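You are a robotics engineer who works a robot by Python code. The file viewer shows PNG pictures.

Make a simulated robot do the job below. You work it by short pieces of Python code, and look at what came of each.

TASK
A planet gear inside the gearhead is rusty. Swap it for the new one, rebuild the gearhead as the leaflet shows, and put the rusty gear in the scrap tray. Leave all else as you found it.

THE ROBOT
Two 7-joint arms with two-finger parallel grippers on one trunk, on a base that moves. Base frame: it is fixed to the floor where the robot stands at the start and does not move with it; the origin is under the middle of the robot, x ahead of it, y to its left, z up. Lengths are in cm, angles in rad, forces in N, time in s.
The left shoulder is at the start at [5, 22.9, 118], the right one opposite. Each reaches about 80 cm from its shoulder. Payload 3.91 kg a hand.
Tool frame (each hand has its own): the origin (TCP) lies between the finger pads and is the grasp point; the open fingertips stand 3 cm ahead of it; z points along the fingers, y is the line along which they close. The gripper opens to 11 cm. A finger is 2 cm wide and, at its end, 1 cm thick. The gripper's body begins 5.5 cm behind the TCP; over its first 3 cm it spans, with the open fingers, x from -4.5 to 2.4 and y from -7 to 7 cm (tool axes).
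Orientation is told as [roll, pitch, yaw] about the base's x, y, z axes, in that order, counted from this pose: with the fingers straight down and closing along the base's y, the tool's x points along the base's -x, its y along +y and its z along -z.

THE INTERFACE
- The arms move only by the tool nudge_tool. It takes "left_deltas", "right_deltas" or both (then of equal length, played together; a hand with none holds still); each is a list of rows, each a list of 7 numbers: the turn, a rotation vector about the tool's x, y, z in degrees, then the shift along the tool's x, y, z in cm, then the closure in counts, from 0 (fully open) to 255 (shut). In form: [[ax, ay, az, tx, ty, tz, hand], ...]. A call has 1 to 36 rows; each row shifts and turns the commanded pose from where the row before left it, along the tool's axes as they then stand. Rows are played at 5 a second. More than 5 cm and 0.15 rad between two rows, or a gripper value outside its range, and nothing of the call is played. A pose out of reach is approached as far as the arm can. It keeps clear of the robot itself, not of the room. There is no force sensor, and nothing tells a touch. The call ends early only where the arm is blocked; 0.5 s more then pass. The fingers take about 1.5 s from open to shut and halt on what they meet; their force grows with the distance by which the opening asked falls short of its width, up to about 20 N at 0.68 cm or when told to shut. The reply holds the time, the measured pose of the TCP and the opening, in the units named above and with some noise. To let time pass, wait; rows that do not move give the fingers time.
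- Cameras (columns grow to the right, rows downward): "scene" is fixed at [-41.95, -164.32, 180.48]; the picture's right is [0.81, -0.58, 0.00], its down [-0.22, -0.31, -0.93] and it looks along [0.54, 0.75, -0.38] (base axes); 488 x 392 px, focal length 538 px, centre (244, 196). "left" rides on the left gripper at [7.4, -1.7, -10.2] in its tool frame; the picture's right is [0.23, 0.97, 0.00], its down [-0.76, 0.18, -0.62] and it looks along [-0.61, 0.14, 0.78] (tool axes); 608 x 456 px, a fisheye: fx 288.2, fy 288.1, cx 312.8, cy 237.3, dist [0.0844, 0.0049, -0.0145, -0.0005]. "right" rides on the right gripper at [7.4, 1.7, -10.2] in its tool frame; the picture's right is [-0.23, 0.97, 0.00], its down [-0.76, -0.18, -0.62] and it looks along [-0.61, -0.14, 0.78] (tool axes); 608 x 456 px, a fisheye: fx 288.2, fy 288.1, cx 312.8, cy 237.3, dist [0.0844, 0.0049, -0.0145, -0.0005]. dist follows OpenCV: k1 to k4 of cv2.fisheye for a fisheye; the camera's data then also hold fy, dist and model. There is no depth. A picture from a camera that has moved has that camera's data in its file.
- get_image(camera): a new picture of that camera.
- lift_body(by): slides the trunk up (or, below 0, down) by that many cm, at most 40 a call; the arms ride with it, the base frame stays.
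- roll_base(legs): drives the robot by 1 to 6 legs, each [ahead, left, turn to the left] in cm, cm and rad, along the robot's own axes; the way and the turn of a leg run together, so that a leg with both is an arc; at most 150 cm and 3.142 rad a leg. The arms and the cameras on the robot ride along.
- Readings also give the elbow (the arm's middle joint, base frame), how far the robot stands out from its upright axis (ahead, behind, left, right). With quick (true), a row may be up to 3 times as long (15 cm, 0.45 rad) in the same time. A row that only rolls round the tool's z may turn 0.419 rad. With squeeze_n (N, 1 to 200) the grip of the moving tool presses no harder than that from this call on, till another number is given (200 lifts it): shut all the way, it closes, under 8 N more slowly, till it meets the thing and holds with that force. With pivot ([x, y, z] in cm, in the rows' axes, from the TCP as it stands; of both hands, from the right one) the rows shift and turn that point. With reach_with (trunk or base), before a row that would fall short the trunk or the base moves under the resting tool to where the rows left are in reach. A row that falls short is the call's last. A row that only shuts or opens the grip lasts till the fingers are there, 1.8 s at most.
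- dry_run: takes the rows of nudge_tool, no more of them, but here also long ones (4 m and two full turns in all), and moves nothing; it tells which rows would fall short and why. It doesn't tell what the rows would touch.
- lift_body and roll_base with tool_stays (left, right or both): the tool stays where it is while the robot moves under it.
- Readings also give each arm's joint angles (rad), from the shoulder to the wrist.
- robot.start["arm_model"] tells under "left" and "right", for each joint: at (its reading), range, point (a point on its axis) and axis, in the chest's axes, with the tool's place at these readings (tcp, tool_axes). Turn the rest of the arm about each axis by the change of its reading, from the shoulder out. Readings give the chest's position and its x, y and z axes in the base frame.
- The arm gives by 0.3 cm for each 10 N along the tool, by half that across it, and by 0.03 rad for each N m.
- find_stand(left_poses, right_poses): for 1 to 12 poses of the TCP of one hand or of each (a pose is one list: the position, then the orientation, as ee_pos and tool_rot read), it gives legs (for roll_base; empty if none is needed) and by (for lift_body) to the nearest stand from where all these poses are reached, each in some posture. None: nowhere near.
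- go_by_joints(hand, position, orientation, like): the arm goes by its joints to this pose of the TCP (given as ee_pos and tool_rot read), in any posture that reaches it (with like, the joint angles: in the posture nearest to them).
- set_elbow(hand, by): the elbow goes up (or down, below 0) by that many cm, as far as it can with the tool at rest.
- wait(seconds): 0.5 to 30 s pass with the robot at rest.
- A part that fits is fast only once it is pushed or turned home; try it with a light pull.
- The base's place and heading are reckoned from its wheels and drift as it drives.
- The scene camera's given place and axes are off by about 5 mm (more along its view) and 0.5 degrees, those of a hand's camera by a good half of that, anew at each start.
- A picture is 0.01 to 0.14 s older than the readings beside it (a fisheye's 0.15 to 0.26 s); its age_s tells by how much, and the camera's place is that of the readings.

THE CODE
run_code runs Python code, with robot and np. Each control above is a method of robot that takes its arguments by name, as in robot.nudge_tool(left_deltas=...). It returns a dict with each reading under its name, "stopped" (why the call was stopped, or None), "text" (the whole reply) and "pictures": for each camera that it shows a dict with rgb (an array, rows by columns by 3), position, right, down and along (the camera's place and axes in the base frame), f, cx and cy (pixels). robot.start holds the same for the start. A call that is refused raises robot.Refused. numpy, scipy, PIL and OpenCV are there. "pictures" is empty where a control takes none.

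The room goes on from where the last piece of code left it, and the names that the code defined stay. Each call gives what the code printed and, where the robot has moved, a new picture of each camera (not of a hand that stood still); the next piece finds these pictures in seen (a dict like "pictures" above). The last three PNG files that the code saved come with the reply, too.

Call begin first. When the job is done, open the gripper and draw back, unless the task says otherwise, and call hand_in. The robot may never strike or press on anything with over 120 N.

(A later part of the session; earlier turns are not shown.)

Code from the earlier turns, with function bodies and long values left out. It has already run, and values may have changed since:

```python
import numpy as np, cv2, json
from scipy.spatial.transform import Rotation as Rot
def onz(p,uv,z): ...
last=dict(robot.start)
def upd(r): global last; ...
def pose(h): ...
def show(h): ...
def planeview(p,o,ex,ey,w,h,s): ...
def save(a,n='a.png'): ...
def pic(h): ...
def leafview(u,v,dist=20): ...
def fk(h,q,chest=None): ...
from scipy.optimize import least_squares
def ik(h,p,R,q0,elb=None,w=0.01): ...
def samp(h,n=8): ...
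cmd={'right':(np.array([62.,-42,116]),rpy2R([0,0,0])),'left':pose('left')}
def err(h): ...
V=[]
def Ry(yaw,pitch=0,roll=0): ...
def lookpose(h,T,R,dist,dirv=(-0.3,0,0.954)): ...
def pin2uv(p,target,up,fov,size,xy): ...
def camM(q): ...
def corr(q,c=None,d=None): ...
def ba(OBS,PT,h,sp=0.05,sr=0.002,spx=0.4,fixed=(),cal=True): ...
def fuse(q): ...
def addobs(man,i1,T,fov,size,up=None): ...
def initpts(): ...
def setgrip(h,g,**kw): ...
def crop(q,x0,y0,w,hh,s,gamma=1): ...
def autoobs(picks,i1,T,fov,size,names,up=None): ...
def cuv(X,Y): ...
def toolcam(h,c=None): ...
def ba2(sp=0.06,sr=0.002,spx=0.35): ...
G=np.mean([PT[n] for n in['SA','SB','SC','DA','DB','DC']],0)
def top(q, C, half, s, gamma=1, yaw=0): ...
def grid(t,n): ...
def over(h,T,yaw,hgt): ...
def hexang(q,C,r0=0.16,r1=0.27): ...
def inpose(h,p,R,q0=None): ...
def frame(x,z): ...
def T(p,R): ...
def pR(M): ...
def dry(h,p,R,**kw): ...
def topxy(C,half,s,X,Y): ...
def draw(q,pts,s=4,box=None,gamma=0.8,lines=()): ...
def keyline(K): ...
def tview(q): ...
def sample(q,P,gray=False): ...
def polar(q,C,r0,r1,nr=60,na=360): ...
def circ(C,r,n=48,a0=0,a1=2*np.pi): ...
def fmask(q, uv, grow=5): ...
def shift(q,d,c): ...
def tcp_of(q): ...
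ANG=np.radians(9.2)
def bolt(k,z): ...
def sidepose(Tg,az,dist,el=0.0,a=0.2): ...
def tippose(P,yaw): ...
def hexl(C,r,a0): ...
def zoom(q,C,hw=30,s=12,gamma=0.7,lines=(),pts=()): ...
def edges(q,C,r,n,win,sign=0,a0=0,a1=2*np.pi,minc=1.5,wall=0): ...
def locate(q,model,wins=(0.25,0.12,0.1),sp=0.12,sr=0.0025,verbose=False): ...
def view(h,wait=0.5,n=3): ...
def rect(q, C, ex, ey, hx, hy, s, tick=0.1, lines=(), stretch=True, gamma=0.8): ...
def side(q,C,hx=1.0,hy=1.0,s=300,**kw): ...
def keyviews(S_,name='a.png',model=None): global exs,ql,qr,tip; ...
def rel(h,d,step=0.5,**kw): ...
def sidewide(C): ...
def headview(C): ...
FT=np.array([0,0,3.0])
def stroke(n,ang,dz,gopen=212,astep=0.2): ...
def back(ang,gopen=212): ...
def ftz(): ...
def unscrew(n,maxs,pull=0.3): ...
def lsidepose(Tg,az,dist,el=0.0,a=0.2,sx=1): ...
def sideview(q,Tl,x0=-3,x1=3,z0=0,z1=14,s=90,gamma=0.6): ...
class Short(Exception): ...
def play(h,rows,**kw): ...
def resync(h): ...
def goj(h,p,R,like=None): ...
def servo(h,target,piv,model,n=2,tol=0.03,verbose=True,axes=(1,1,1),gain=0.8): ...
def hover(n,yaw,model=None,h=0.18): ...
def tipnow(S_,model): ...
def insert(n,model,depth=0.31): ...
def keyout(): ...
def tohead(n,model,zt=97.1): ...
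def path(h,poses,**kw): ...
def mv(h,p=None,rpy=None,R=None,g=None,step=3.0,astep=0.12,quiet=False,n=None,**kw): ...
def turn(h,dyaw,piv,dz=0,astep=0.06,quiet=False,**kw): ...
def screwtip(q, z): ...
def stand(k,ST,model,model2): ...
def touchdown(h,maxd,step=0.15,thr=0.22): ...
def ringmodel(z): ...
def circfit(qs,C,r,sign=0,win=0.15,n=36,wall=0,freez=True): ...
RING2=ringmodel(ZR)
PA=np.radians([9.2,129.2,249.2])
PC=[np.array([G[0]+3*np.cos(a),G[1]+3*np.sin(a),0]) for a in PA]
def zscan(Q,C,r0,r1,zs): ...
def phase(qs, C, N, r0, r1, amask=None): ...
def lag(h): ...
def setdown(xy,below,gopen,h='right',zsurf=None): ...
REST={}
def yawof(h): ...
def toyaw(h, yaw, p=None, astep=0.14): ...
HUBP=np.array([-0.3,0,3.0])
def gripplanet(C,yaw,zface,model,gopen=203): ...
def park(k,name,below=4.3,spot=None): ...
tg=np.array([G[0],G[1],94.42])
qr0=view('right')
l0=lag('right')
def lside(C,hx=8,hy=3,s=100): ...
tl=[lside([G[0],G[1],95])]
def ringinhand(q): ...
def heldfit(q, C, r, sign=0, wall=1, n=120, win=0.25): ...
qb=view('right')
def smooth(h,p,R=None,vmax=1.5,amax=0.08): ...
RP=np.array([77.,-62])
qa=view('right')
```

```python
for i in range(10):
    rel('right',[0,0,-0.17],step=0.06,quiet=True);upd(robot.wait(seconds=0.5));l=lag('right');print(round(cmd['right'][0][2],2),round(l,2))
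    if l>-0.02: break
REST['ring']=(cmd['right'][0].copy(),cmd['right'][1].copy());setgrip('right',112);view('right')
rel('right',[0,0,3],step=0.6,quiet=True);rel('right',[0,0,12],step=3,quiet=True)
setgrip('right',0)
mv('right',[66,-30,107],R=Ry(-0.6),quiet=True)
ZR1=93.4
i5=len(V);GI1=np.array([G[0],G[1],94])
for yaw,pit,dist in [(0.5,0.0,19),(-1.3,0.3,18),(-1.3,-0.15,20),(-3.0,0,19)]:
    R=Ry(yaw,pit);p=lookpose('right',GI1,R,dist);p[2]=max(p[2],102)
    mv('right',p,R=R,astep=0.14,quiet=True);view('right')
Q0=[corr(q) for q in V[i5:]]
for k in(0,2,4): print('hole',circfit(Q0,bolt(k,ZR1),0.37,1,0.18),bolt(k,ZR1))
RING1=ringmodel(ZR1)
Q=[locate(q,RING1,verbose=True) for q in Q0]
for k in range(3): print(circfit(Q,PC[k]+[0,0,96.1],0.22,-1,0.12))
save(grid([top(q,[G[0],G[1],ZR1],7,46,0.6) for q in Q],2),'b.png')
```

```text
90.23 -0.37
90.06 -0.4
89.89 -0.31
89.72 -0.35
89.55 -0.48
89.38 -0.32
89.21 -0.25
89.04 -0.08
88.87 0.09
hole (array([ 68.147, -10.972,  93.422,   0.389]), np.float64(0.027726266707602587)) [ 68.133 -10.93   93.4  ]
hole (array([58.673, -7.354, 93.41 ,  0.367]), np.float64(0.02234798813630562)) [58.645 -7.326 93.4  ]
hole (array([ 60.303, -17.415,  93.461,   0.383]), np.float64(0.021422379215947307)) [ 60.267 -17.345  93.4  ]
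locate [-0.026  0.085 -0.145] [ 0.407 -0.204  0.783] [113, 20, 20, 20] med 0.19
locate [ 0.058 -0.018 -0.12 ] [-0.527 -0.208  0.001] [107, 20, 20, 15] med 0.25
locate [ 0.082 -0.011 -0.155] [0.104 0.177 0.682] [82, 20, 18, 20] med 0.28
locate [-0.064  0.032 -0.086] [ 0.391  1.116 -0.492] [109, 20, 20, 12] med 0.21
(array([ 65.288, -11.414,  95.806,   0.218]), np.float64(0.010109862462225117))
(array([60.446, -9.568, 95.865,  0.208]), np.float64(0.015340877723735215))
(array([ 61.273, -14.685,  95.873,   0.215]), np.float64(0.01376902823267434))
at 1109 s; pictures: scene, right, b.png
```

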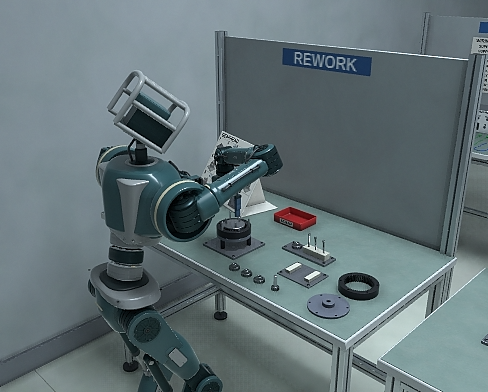

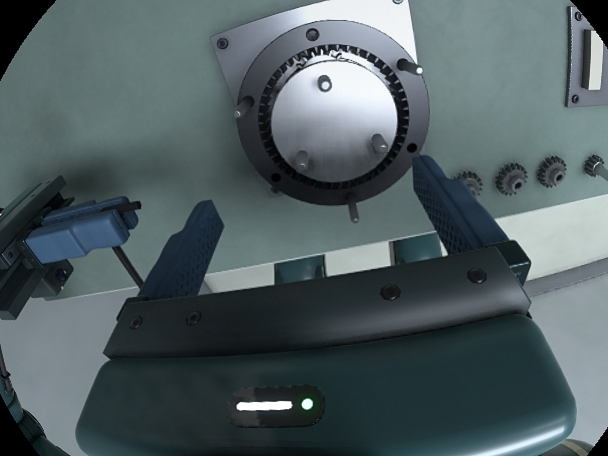

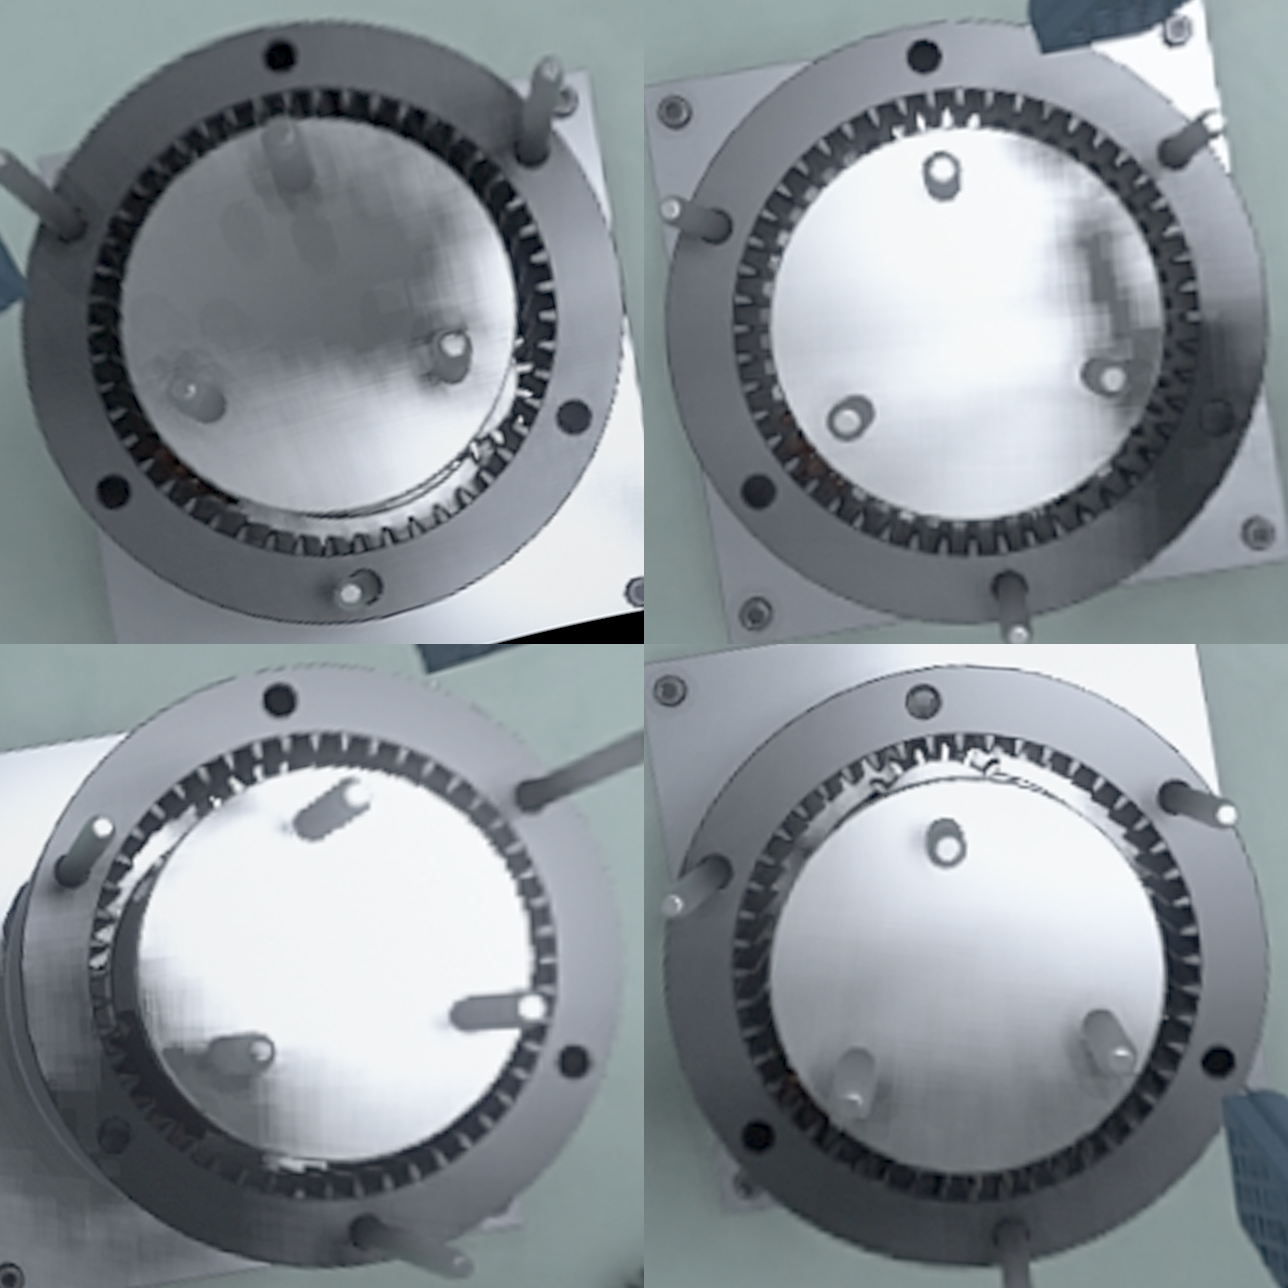

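```python
ZR1=93.57;RING1=ringmodel(ZR1)
setgrip('right',45)
mv('right',[*G[:2],104],R=Ry(-3.0),quiet=True);toyaw('right',-1.4);toyaw('right',ANG)
tg=np.array([G[0],G[1],ZR1+0.1])
mv('right',tg+[0,0,3+3.8],step=1.5,quiet=True)
servo('right',tg+[0,0,3.8],FT,RING1,n=1,tol=0.05)
rel('right',[0,0,-2.6],step=0.6,quiet=True)
servo('right',tg+[0,0,1.2],FT,RING1,n=1,tol=0.05)
rel('right',[0,0,-1.15],step=0.3,quiet=True)
q,e=servo('right',tg,FT,RING1,n=2,tol=0.05)
tl=[lside([G[0],G[1],94],8,2.5)]
print(setgrip('right',60),setgrip('right',255))
qk0=view('right');l0=lag('right');CARR_POSE=(cmd['right'][0].copy(),cmd['right'][1].copy())
for dz in(0.7,1.0):
    rel('right',[0,0,dz],step=0.1);upd(robot.wait(seconds=0.5));print('lag',lag('right')-l0);tl.append(lside([G[0],G[1],94],8,2.5))
save(np.vstack(tl))
```

```text
servo err [ 0.01   0.031 -0.091]
servo err [0.017 0.02  0.026]
servo err [0.07  0.091 0.058]
servo err [ 0.006  0.015 -0.031]
servo err [-0.011 -0.026  0.028]
8.4 8.32
right [62.4, -11.91, 97.44] [0.003, -0.003, 0.159] w 8.32 err [0.116 0.052 0.004] [ 0.003 -0.002 -0.002]
lag 0.030000000160228524
right [62.41, -11.88, 98.3] [0.001, -0.003, 0.159] w 8.32 err [ 0.126  0.082 -0.136] [ 0.001 -0.003 -0.002]
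lag -0.024999999610926693
at 1132 s; pictures: scene, right, a.png
```

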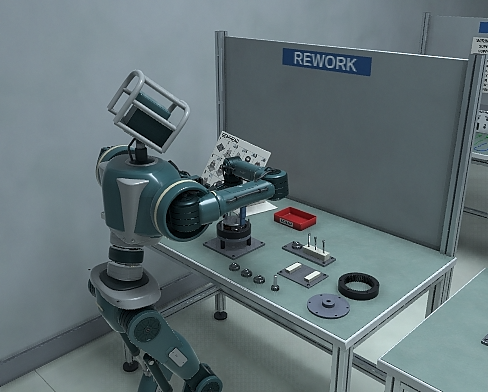

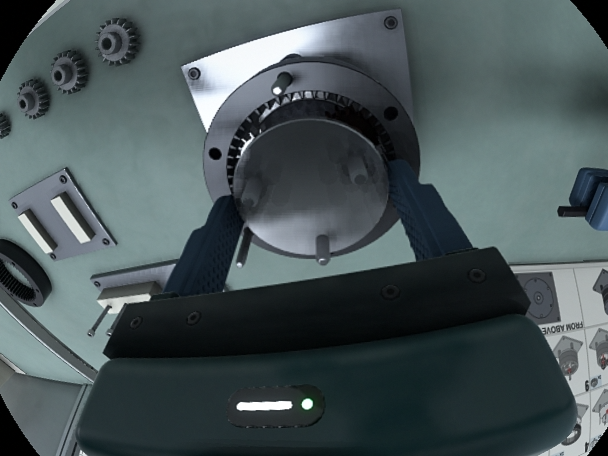

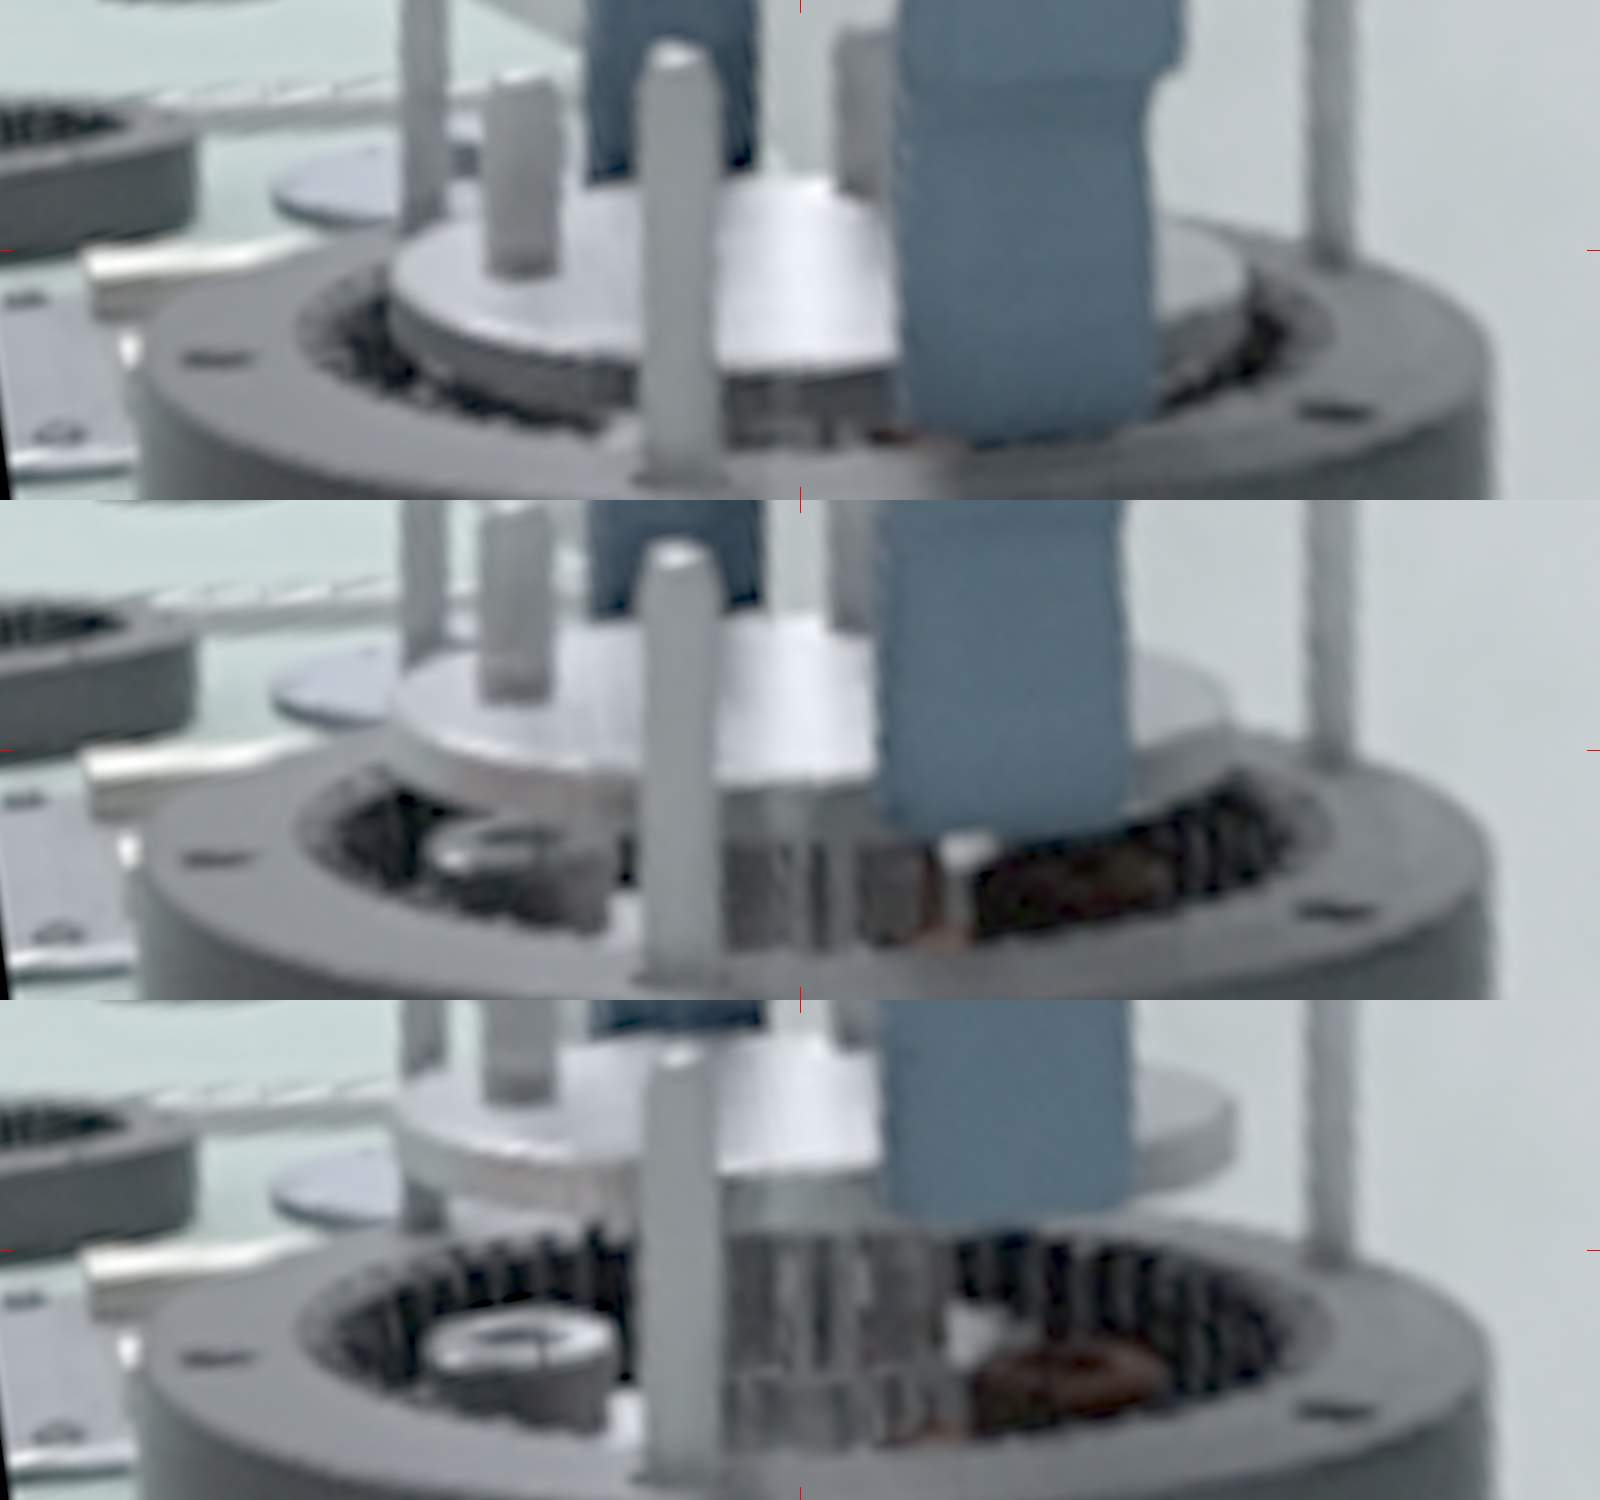

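```python
smooth('right',cmd['right'][0]+[0,0,5.5],vmax=0.5)
save(lside([G[0],G[1],100],8,3.5,110));print(last['right_ee_pos'])
qk1=view('right');print(heldfit(qk0,[0,0,2.5],4.15,wall=0),heldfit(qk1,[0,0,2.5],4.15,wall=0))
CARR=np.array([69.,-28.7])
smooth('right',[*CARR,104],vmax=2)
REST['carrier'],q=setdown(CARR,5.2,45)
rel('right',[0,0,4],step=1.5,quiet=True);q=view('right');rel('right',[0,0,8],step=3,quiet=True)
save(zoom(q,np.array([*CARR,87.8]),90,5),'c.png')
```

```text
[62.4, -11.81, 103.71]
(array([0.075, 0.007, 2.481]), 78) (array([0.099, 0.015, 2.477]), 78)
lag 0.1128708291248941 [np.float64(-0.04), np.float64(-0.12), np.float64(-0.07), np.float64(-0.05), np.float64(-0.02), np.float64(0.11), np.float64(0.24)] cmd z 89.92649172919505 expected 90.32000000000001
at 1159 s; pictures: scene, right, a.png, c.png
```

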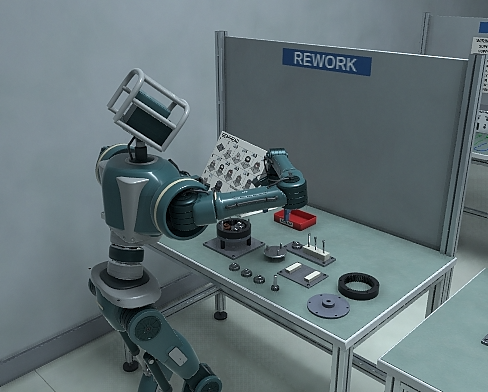

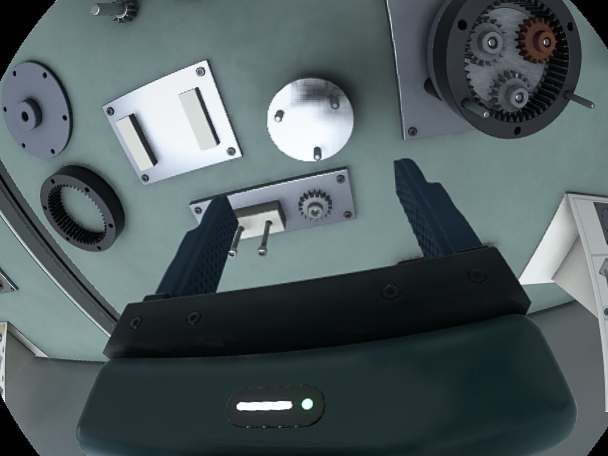

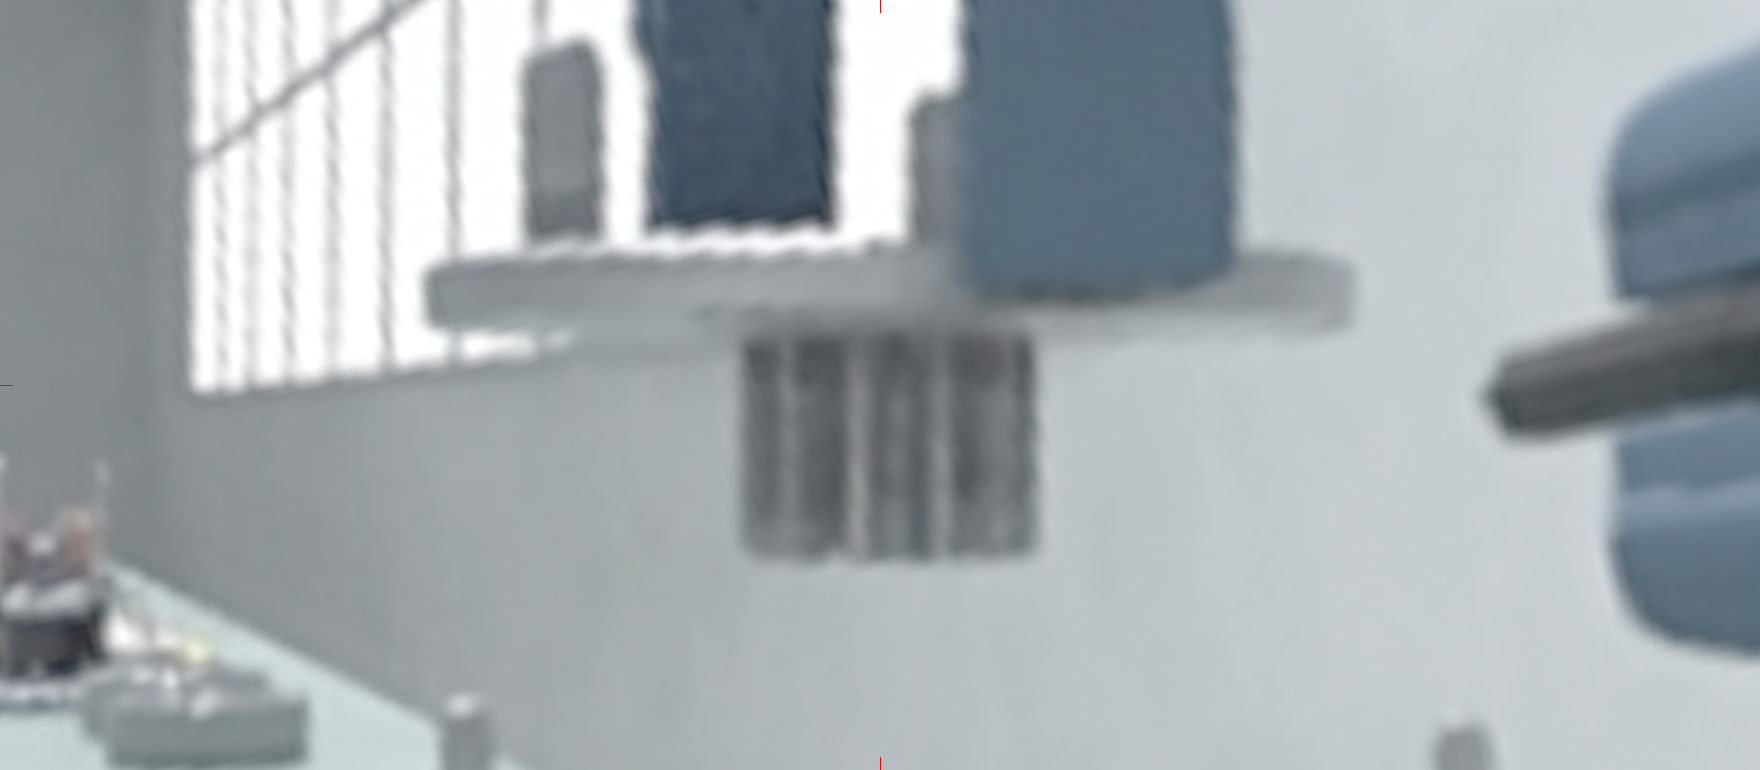

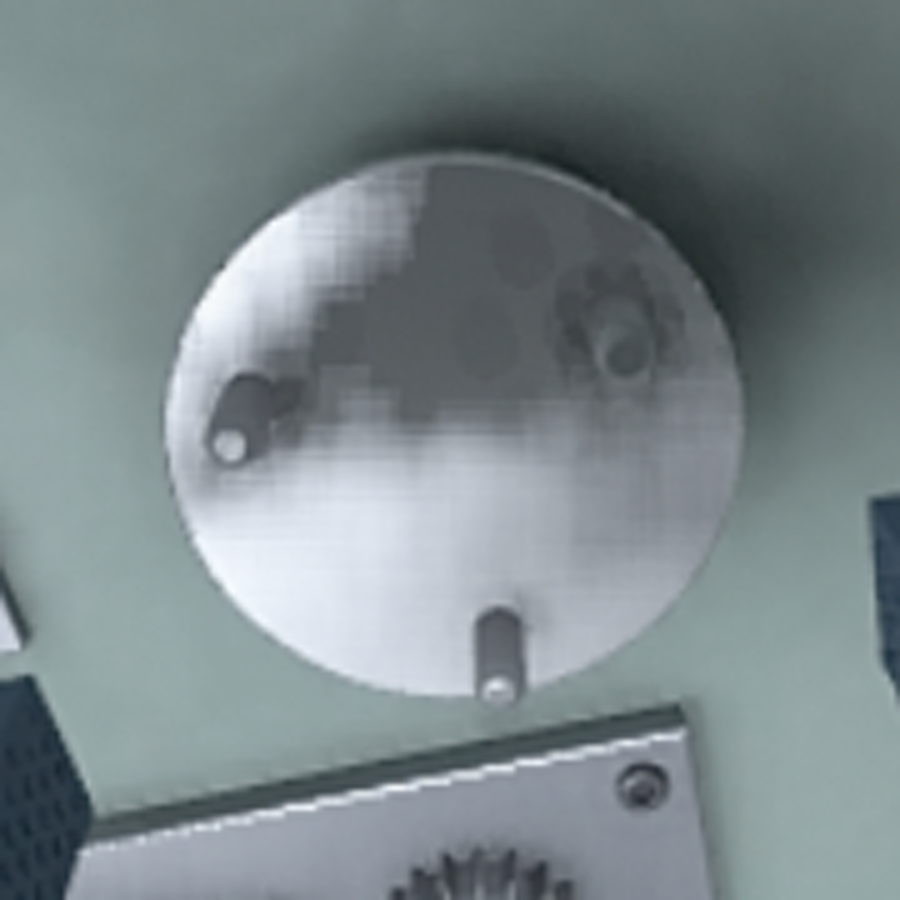

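```python
setgrip('right',0)
def survey(zc,model,views=((0.5,0.0,19),(-1.3,0.3,18),(-2.6,0,19),(-4.0,0,19)),zmin=102):
    out=[];C=np.array([G[0],G[1],zc])
    for yaw,pit,dist in views:
        R=Ry(yaw,pit);p=lookpose('right',C,R,dist);p[2]=max(p[2],zmin)
        if abs(Rot.from_matrix(cmd['right'][1].T@R).magnitude())>2.0: toyaw('right',yaw,p)
        mv('right',p,R=R,astep=0.14,quiet=True);out.append(locate(view('right'),model))
    return out
def stage(Q,zf,guess):
    out=[]
    for C in guess:
        x,_=circfit(Q,np.array([C[0],C[1],zf]),1.48,-1,0.2,72);pin,_=circfit(Q,np.array([x[0],x[1],zf+0.68]),0.22,-1,0.12)
        a=np.arctan2(pin[1]-G[1],pin[0]-G[0])
        ph=phase(Q,[x[0],x[1],zf],18,1.6,1.85,lambda t:np.cos(t-a)>0.0)
        print('gear',x,'pin',pin,'angle %.2f'%np.degrees(a),'r %.3f'%np.hypot(*(pin-np.r_[G,0])[:2]),'phase',ph);out.append((x,pin,ph[0]))
    return out
Q=survey(92.7,RING1)
ZF1=92.67
L0=stage(Q,ZF1,PC);print('ring',phase(Q,[G[0],G[1],ZR1],48,4.75,5.0))
save(grid([top(q,[G[0],G[1],ZF1],6,60,0.6) for q in Q],2),'b.png')
```

```text
gear [ 65.296 -11.39   92.687   1.476] pin [ 65.303 -11.418  93.411   0.231] angle 8.65 r 2.988 phase (19.41, array([19.2, 18.8, 16.7,  3.1]), array([0.256, 0.213, 0.035, 0.091]))
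gear [60.433 -9.587 92.6    1.507] pin [60.46  -9.565 93.443  0.259] angle 129.36 r 2.977 phase (17.58, array([14.8,  9.5, 19.5, 18.6]), array([0.068, 0.124, 0.127, 0.165]))
gear [ 61.275 -14.67   92.673   1.472] pin [ 61.287 -14.69   93.367   0.217] angle -110.60 r 3.016 phase (19.15, array([ 0.3, 10. , 19.1, 18.2]), array([0.169, 0.076, 0.244, 0.112]))
ring (1.75, array([1.7, 1.6, 2. , 1.8]), array([0.197, 0.143, 0.168, 0.166]))
at 1172 s; pictures: scene, right, b.png
```

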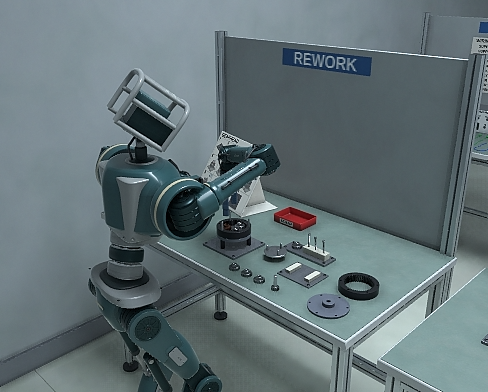

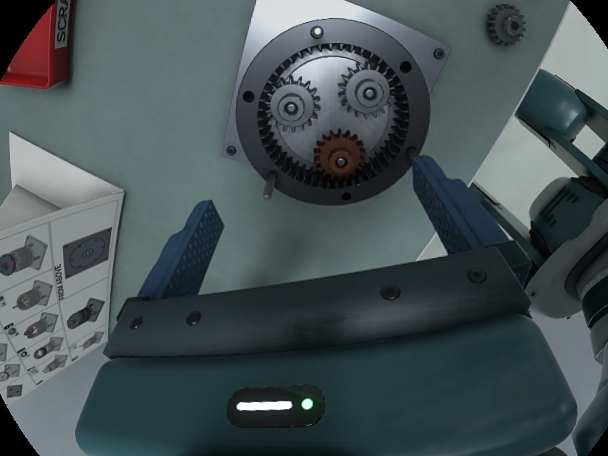

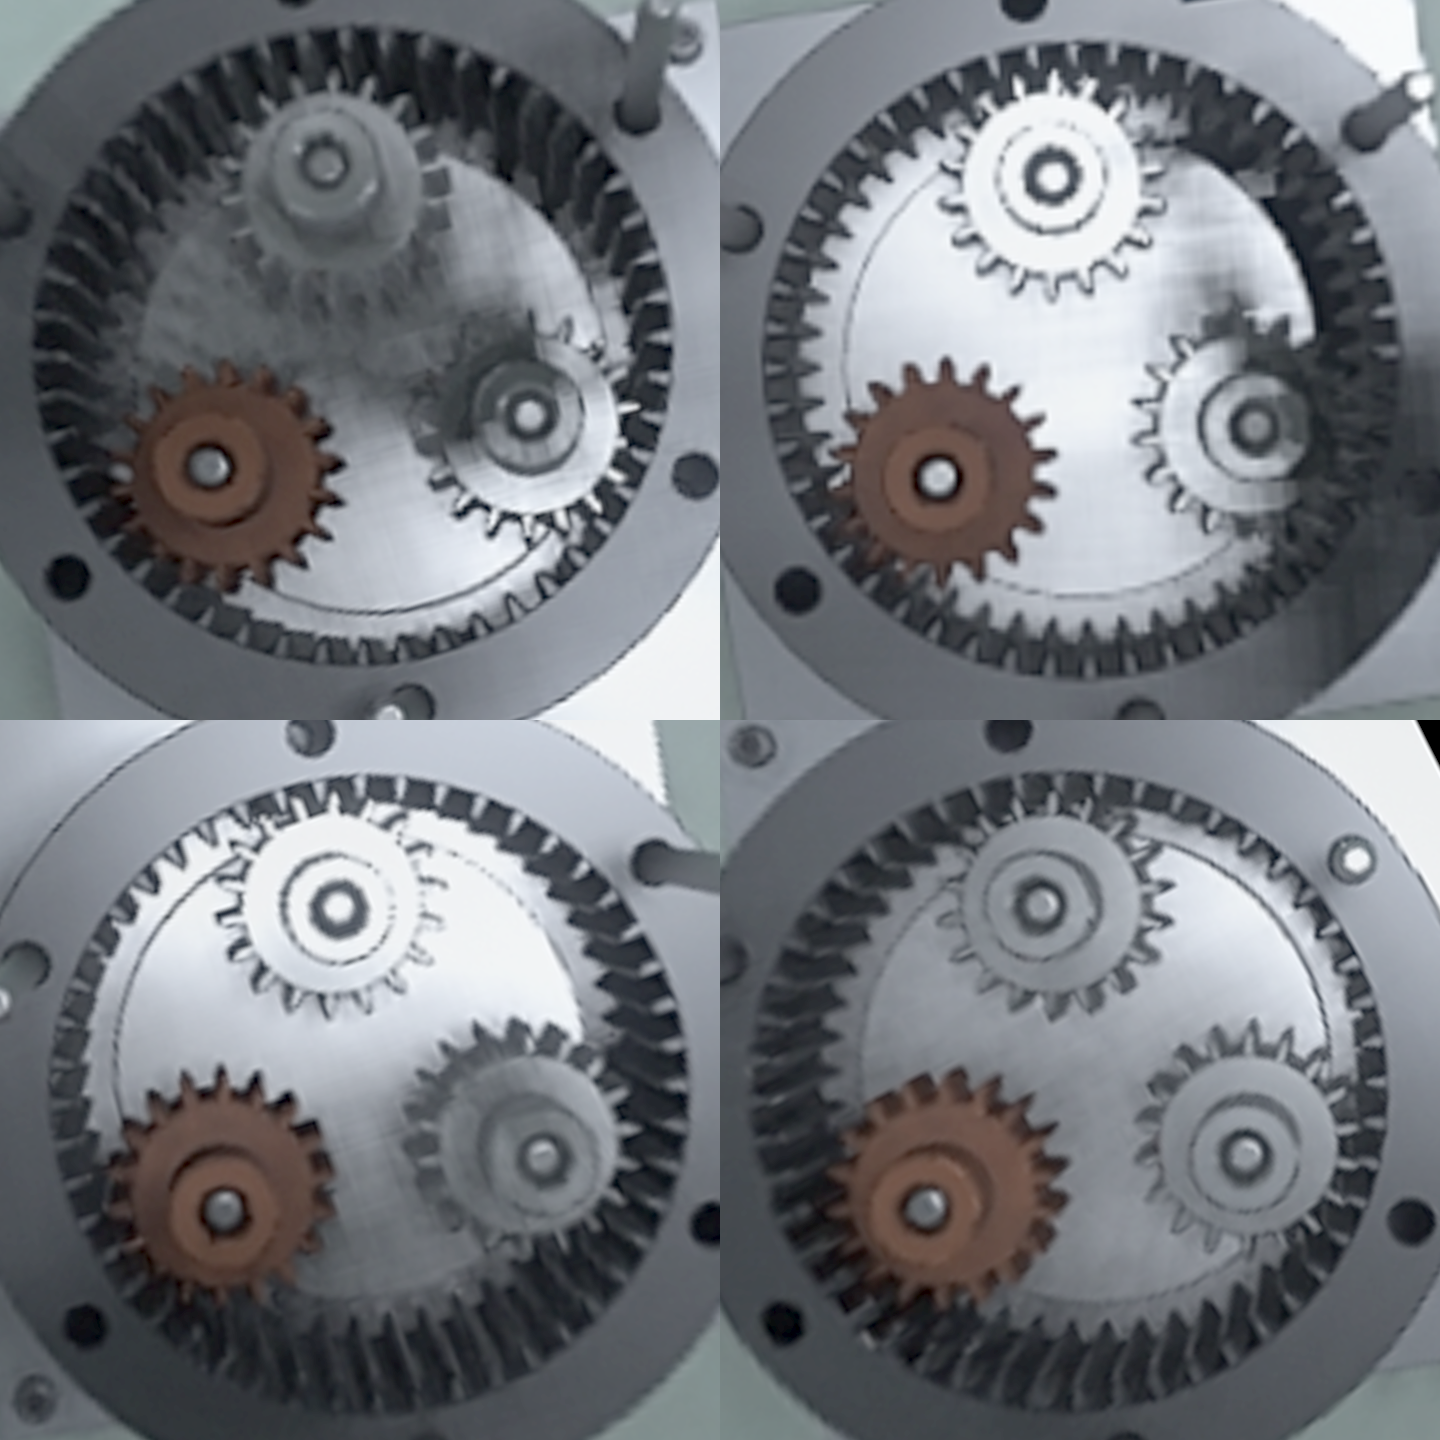

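```python
gripplanet(PC[1],PA[1],ZF1,RING1)
rel('right',[0,0,4.5],step=1,quiet=True)
RUST=np.array([59.5,-29.5])
q=park(0,'rusty',spot=RUST);save(zoom(q,np.array([*RUST,86.3]),45,6),'c.png')
setgrip('right',0)
NGc=np.array([79.23,-28.92,87.4])
def lookat(C,views,zmin):
    out=[]
    for yaw,pit,dist in views:
        R=Ry(yaw,pit);p=lookpose('right',C,R,dist);p[2]=max(p[2],zmin)
        mv('right',p,R=R,astep=0.14,quiet=True);out.append(view('right'))
    return out
mv('right',[76,-28,104],quiet=True)
Q=lookat(NGc,[(-1.4,0,21),(-0.2,0.1,21),(-2.6,0.1,21)],98.5)
save(grid([top(q,NGc,2.8,110,0.6) for q in Q],3),'b.png')
zs=np.arange(86,89,0.1);s=zscan(Q,NGc,1.4,1.95,zs);print(zs[s.argmax()],s.max());s=zscan(Q,NGc,0.3,0.95,zs);print(zs[s.argmax()],s.max())
print(circfit(Q,NGc,1.48,-1,0.25,72),circfit(Q,NGc+[0,0,0.8],0.46,1,0.2))
```

```text
servo err [0.111 0.003 0.036]
servo err [-0.025 -0.028 -0.071]
servo err [0.026 0.058 0.031]
servo err [-0.046 -0.     0.063]
servo err [-0.041  0.003  0.086]
w 1.63
(array([ 0.034, -0.064, -0.108]), array([-0.003,  0.001,  0.004]))
lag -0.06864486240115752 [np.float64(0.04), np.float64(0.11), np.float64(0.05), np.float64(0.14), np.float64(0.26)] cmd z 89.26798741324869 expected 89.42
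87.19999999999993 0.10771632
88.39999999999986 0.20333385
(array([ 79.302, -28.878,  87.364,   1.474]), np.float64(0.030929688729245397)) (array([ 79.302, -28.87 ,  88.309,   0.478]), np.float64(0.019580540900832))
at 1222 s; pictures: scene, right, a.png, c.png, b.png
```

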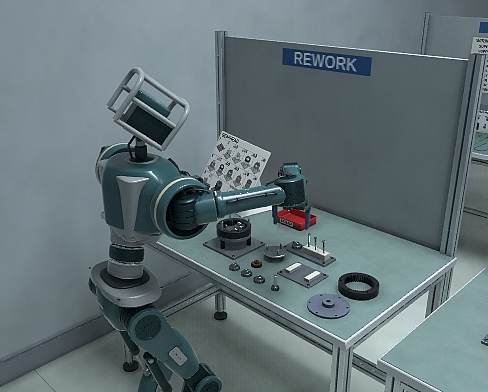

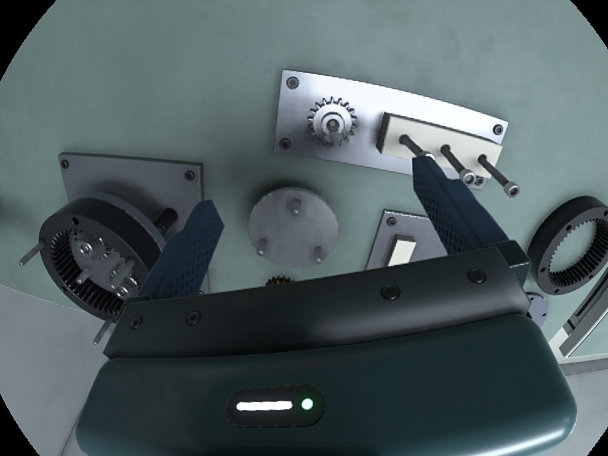

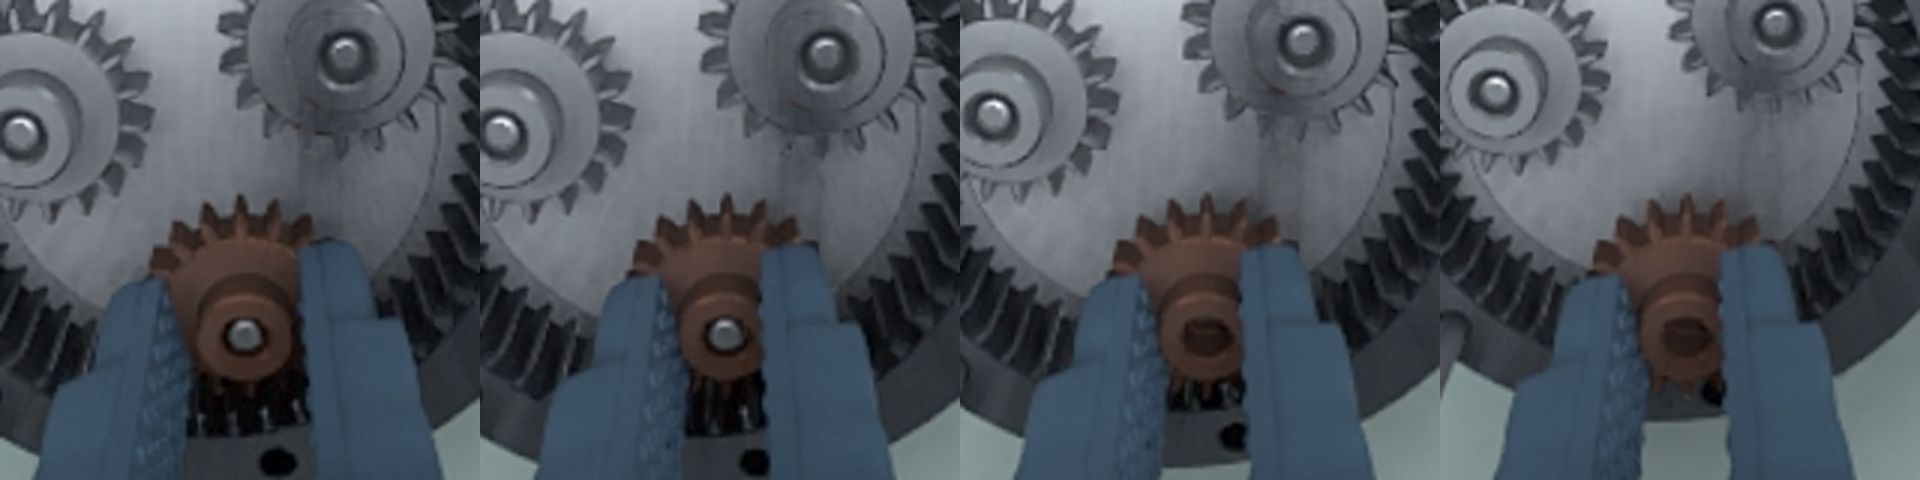

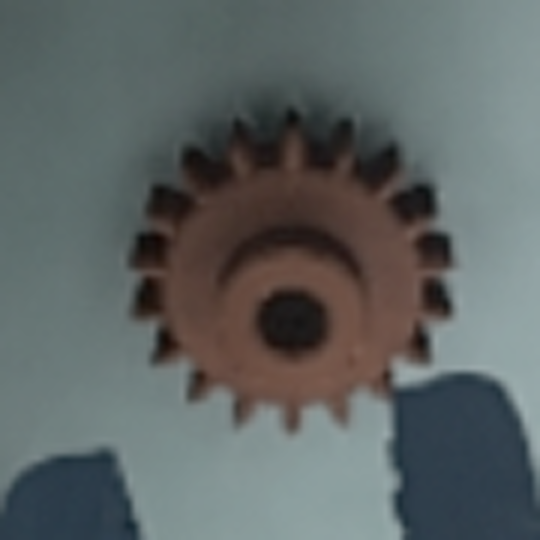

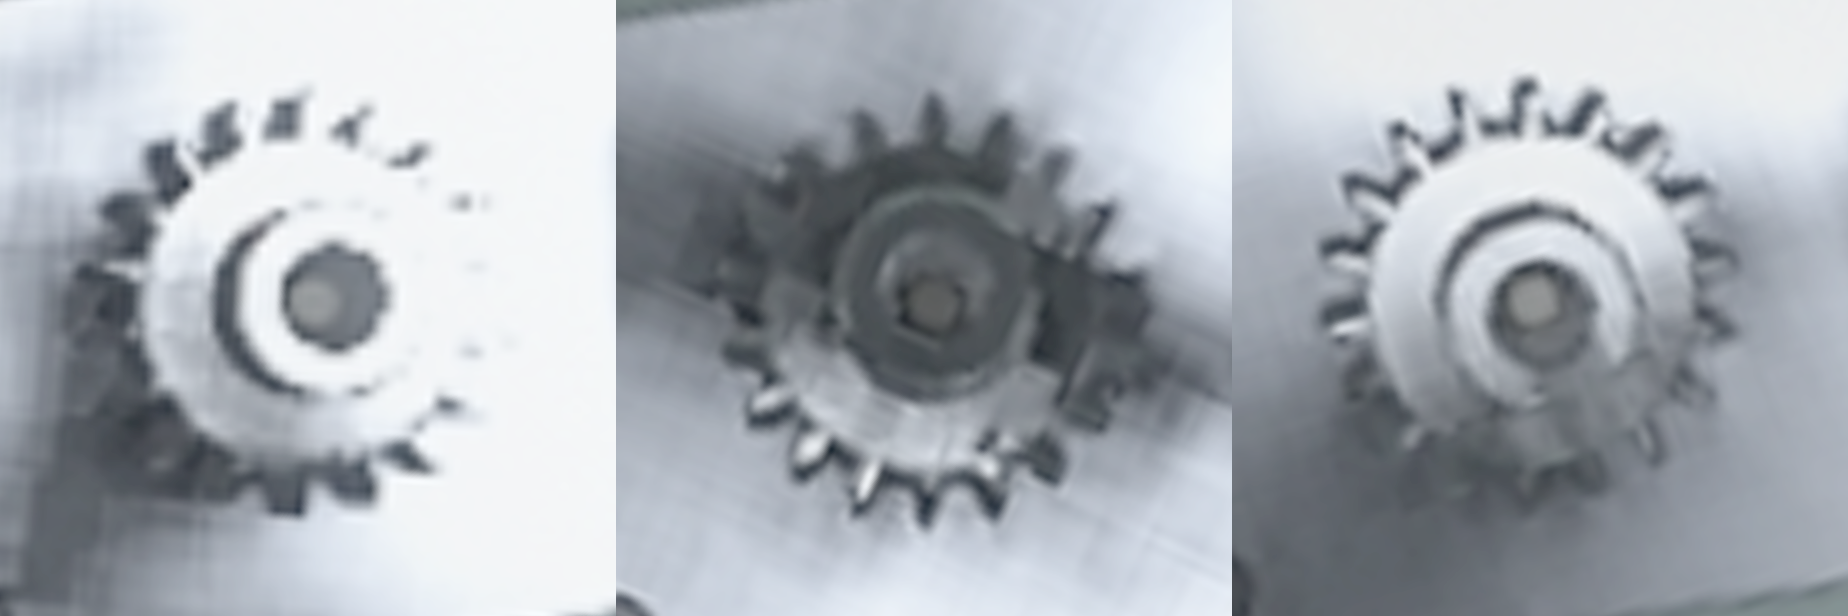

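```python
NG=np.array([79.30,-28.875,87.38])
print(phase(Q,NG,18,1.6,1.85))
def gearmodel(C): return [(np.array(C),1.475,60,-1,0.03,0),(np.array(C)+[0,0,0.88],0.475,30,1,0.03,0)]
setgrip('right',195)
toyaw('right',np.radians(-90.8),[79.3,-28.5,100])
R=cmd['right'][1];tg=NG+[0,0,0.12]
mv('right',tg+[0,0,3]-R@HUBP,step=1.5,quiet=True)
q=view('right');tl=[rect(q,NG,R[:,1],-R[:,0],2.6,2.6,90,lines=[circ(NG,1.475),circ(NG+[0,0,.88],.475)])]
q,e=servo('right',tg+[0,0,3],HUBP,gearmodel(NG),n=2,tol=0.05);tl.append(rect(q,NG,R[:,1],-R[:,0],2.6,2.6,90,lines=[circ(NG,1.475),circ(NG+[0,0,.88],.475)]))
rel('right',[0,0,-2.0],step=0.5)
q,e=servo('right',tg+[0,0,1],HUBP,gearmodel(NG),n=0);tl.append(rect(q,NG,R[:,1],-R[:,0],2.6,2.6,90,lines=[circ(NG,1.475),circ(NG+[0,0,.88],.475)]))
save(np.hstack(tl))
```

```text
(0.26, array([17.5,  4.5, 17.9]), array([0.035, 0.068, 0.057]))
Traceback (most recent call last):
  File "code89", line 6, in <module>
    toyaw('right',np.radians(-90.8),[79.3,-28.5,100])
    ~~~~~^^^^^^^^^^^^^^^^^^^^^^^^^^^^^^^^^^^^^^^^^^^^
  File "code78", line 9, in toyaw
    path(h,[(p0+(p1-p0)*i/n,Ry(y0+d*i/n)) for i in range(1,n+1)])
    ~~~~^^^^^^^^^^^^^^^^^^^^^^^^^^^^^^^^^^^^^^^^^^^^^^^^^^^^^^^^^
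  File "code63", line 7, in path
    play(h,rows,**kw);cmd[h]=(p,R)
    ~~~~^^^^^^^^^^^^^
  File "code52", line 5, in play
    r=upd(robot.nudge_tool(**{h+'_deltas':rows[i:i+36]},**kw))
          ~~~~~~~~~~~~~~~~^^^^^^^^^^^^^^^^^^^^^^^^^^^^^^^^^^^
Refused: row 1 steps farther than a row can; nothing moved
at 1224 s; pictures: scene, right
```

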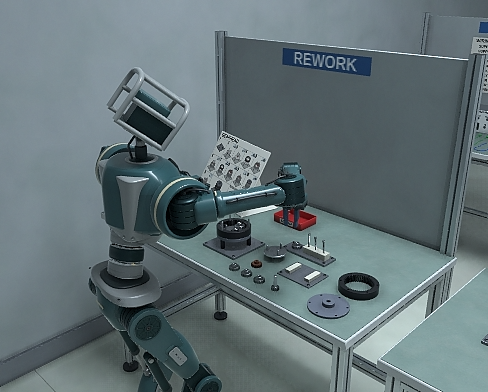

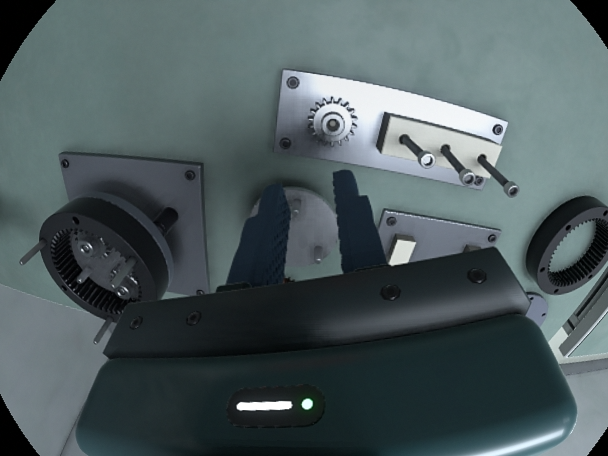

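```python
_toyaw=toyaw
def toyaw(h,yaw,p=None,astep=0.14):
    R=Ry(yawof(h))
    if Rot.from_matrix(R.T@cmd[h][1]).magnitude()>0.008: mv(h,R=R,quiet=True)
    _toyaw(h,yaw,p,astep)
toyaw('right',np.radians(-90.8),[79.3,-28.5,100])
R=cmd['right'][1];tg=NG+[0,0,0.12]
mv('right',tg+[0,0,3]-R@HUBP,step=1.5,quiet=True)
def gview(q,C,R): return rect(q,C,R[:,1],-R[:,0],2.6,2.6,100,lines=[circ(C,1.475),circ(C+[0,0,.88],.475)])
q=view('right');tl=[gview(q,NG,R)]
q,e=servo('right',tg+[0,0,3],HUBP,gearmodel(NG),n=2,tol=0.05);tl.append(gview(q,NG,R))
rel('right',[0,0,-2.0],step=0.5)
q,e=servo('right',tg+[0,0,1],HUBP,gearmodel(NG),n=0);tl.append(gview(q,NG,R))
save(np.hstack(tl))
```

```text
servo err [0.089 0.113 0.052]
servo err [ 0.119 -0.017 -0.002]
servo err [-0.025 -0.095 -0.012]
right [79.18, -28.63, 91.64] [0.001, 0.0, -1.589] w 2.63 err [0.045 0.021 0.178] [ 0.    -0.001 -0.004]
servo err [-0.046 -0.117  0.042]
at 1233 s; pictures: scene, right, a.png
```

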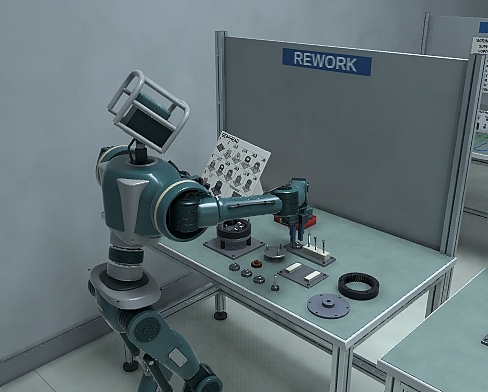

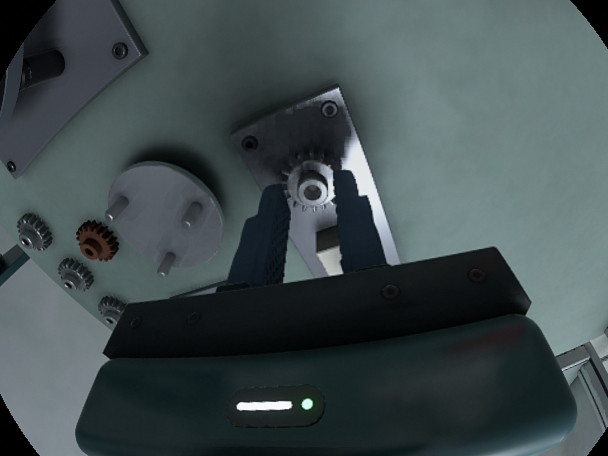

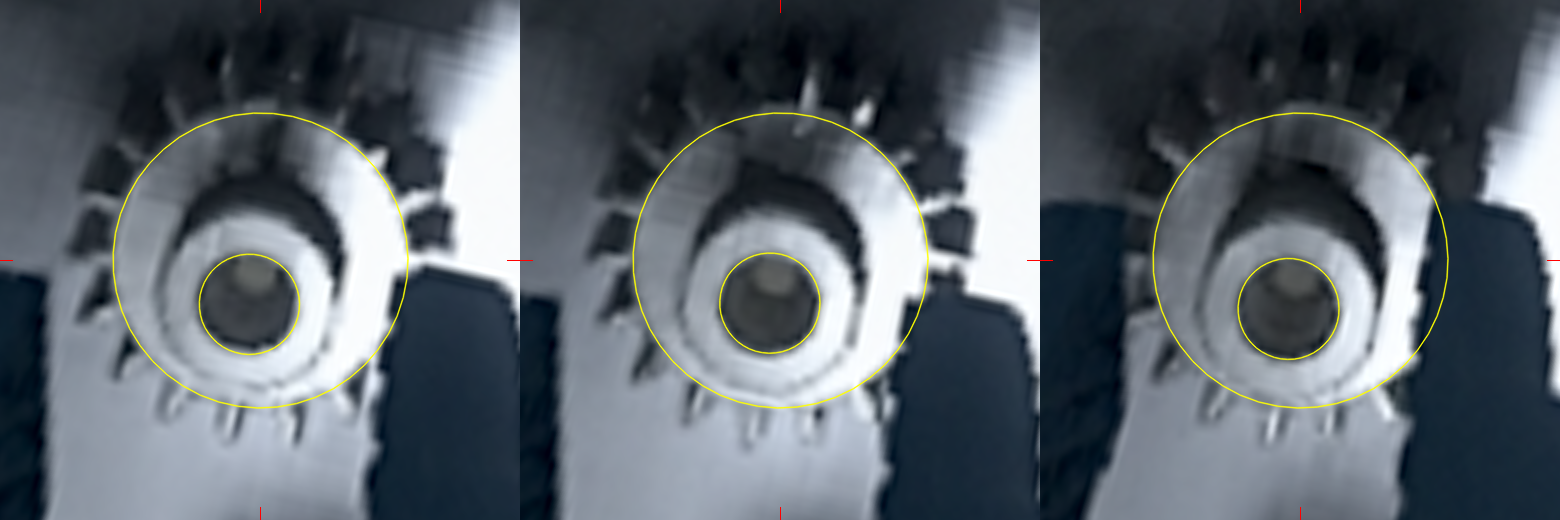

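```python
rel('right',[0.03,0.08,-1.05],step=0.3,quiet=True)
q,e=servo('right',tg,HUBP,gearmodel(NG),n=0)
setgrip('right',208);print(setgrip('right',255))
rel('right',[0,0,1.8],step=0.15,quiet=True);rel('right',[0,0,10],step=2,quiet=True)
mv('right',[78,-14,104],quiet=True)
def planetinhand(q,C=(-0.3,0,3.12),show=True):
    tq=ringinhand(q);C=np.array(C,float)
    ub=edges(tq,C-[0,0,0.88],0.475,36,0.25,1)
    x=least_squares(lambda y:(np.linalg.norm(onz(tq,ub,C[2]-0.88)[:,:2]-y,axis=1)-0.475)/0.03,C[:2],loss='cauchy').x if len(ub)>8 else C[:2]
    Cn=np.array([x[0],x[1],C[2]]);ph=phase([tq],Cn,18,1.6,1.85)
    L=[circ(Cn,1.475),circ(Cn-[0,0,.88],.475),circ(Cn-[0,0,.88],.85)]+[[Cn+[1.98*np.cos(a),1.98*np.sin(a),0.15],Cn+[1.98*np.cos(a),1.98*np.sin(a),1.08]] for a in np.radians(np.arange(-50,51,20))]
    im=rect(tq,Cn+[0.5,0,0],np.array([0,1.,0]),np.array([-1.,0,0]),2.4,2.6,130,lines=L if show else [])
    print('bore',Cn,len(ub),'phase',ph);return Cn,im
q=view('right',n=5);Cn,im=planetinhand(q)
ref=[x for x in V if x['h']=='right' and abs(x['w']-1.63)<0.011][-1];_,im2=planetinhand(ref)
save(np.hstack([im,planetinhand(q,show=False)[1],im2]))
```

```text
servo err [-0.044 -0.085 -0.02 ]
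1.73
bore [-0.236 -0.006  3.12 ] 18 phase (0.68, array([0.7]), array([0.093]))
bore [-0.132  0.076  3.12 ] 18 phase (11.02, array([11.]), array([0.092]))
bore [-0.236 -0.006  3.12 ] 18 phase (0.68, array([0.7]), array([0.093]))
at 1243 s; pictures: scene, right, a.png
```

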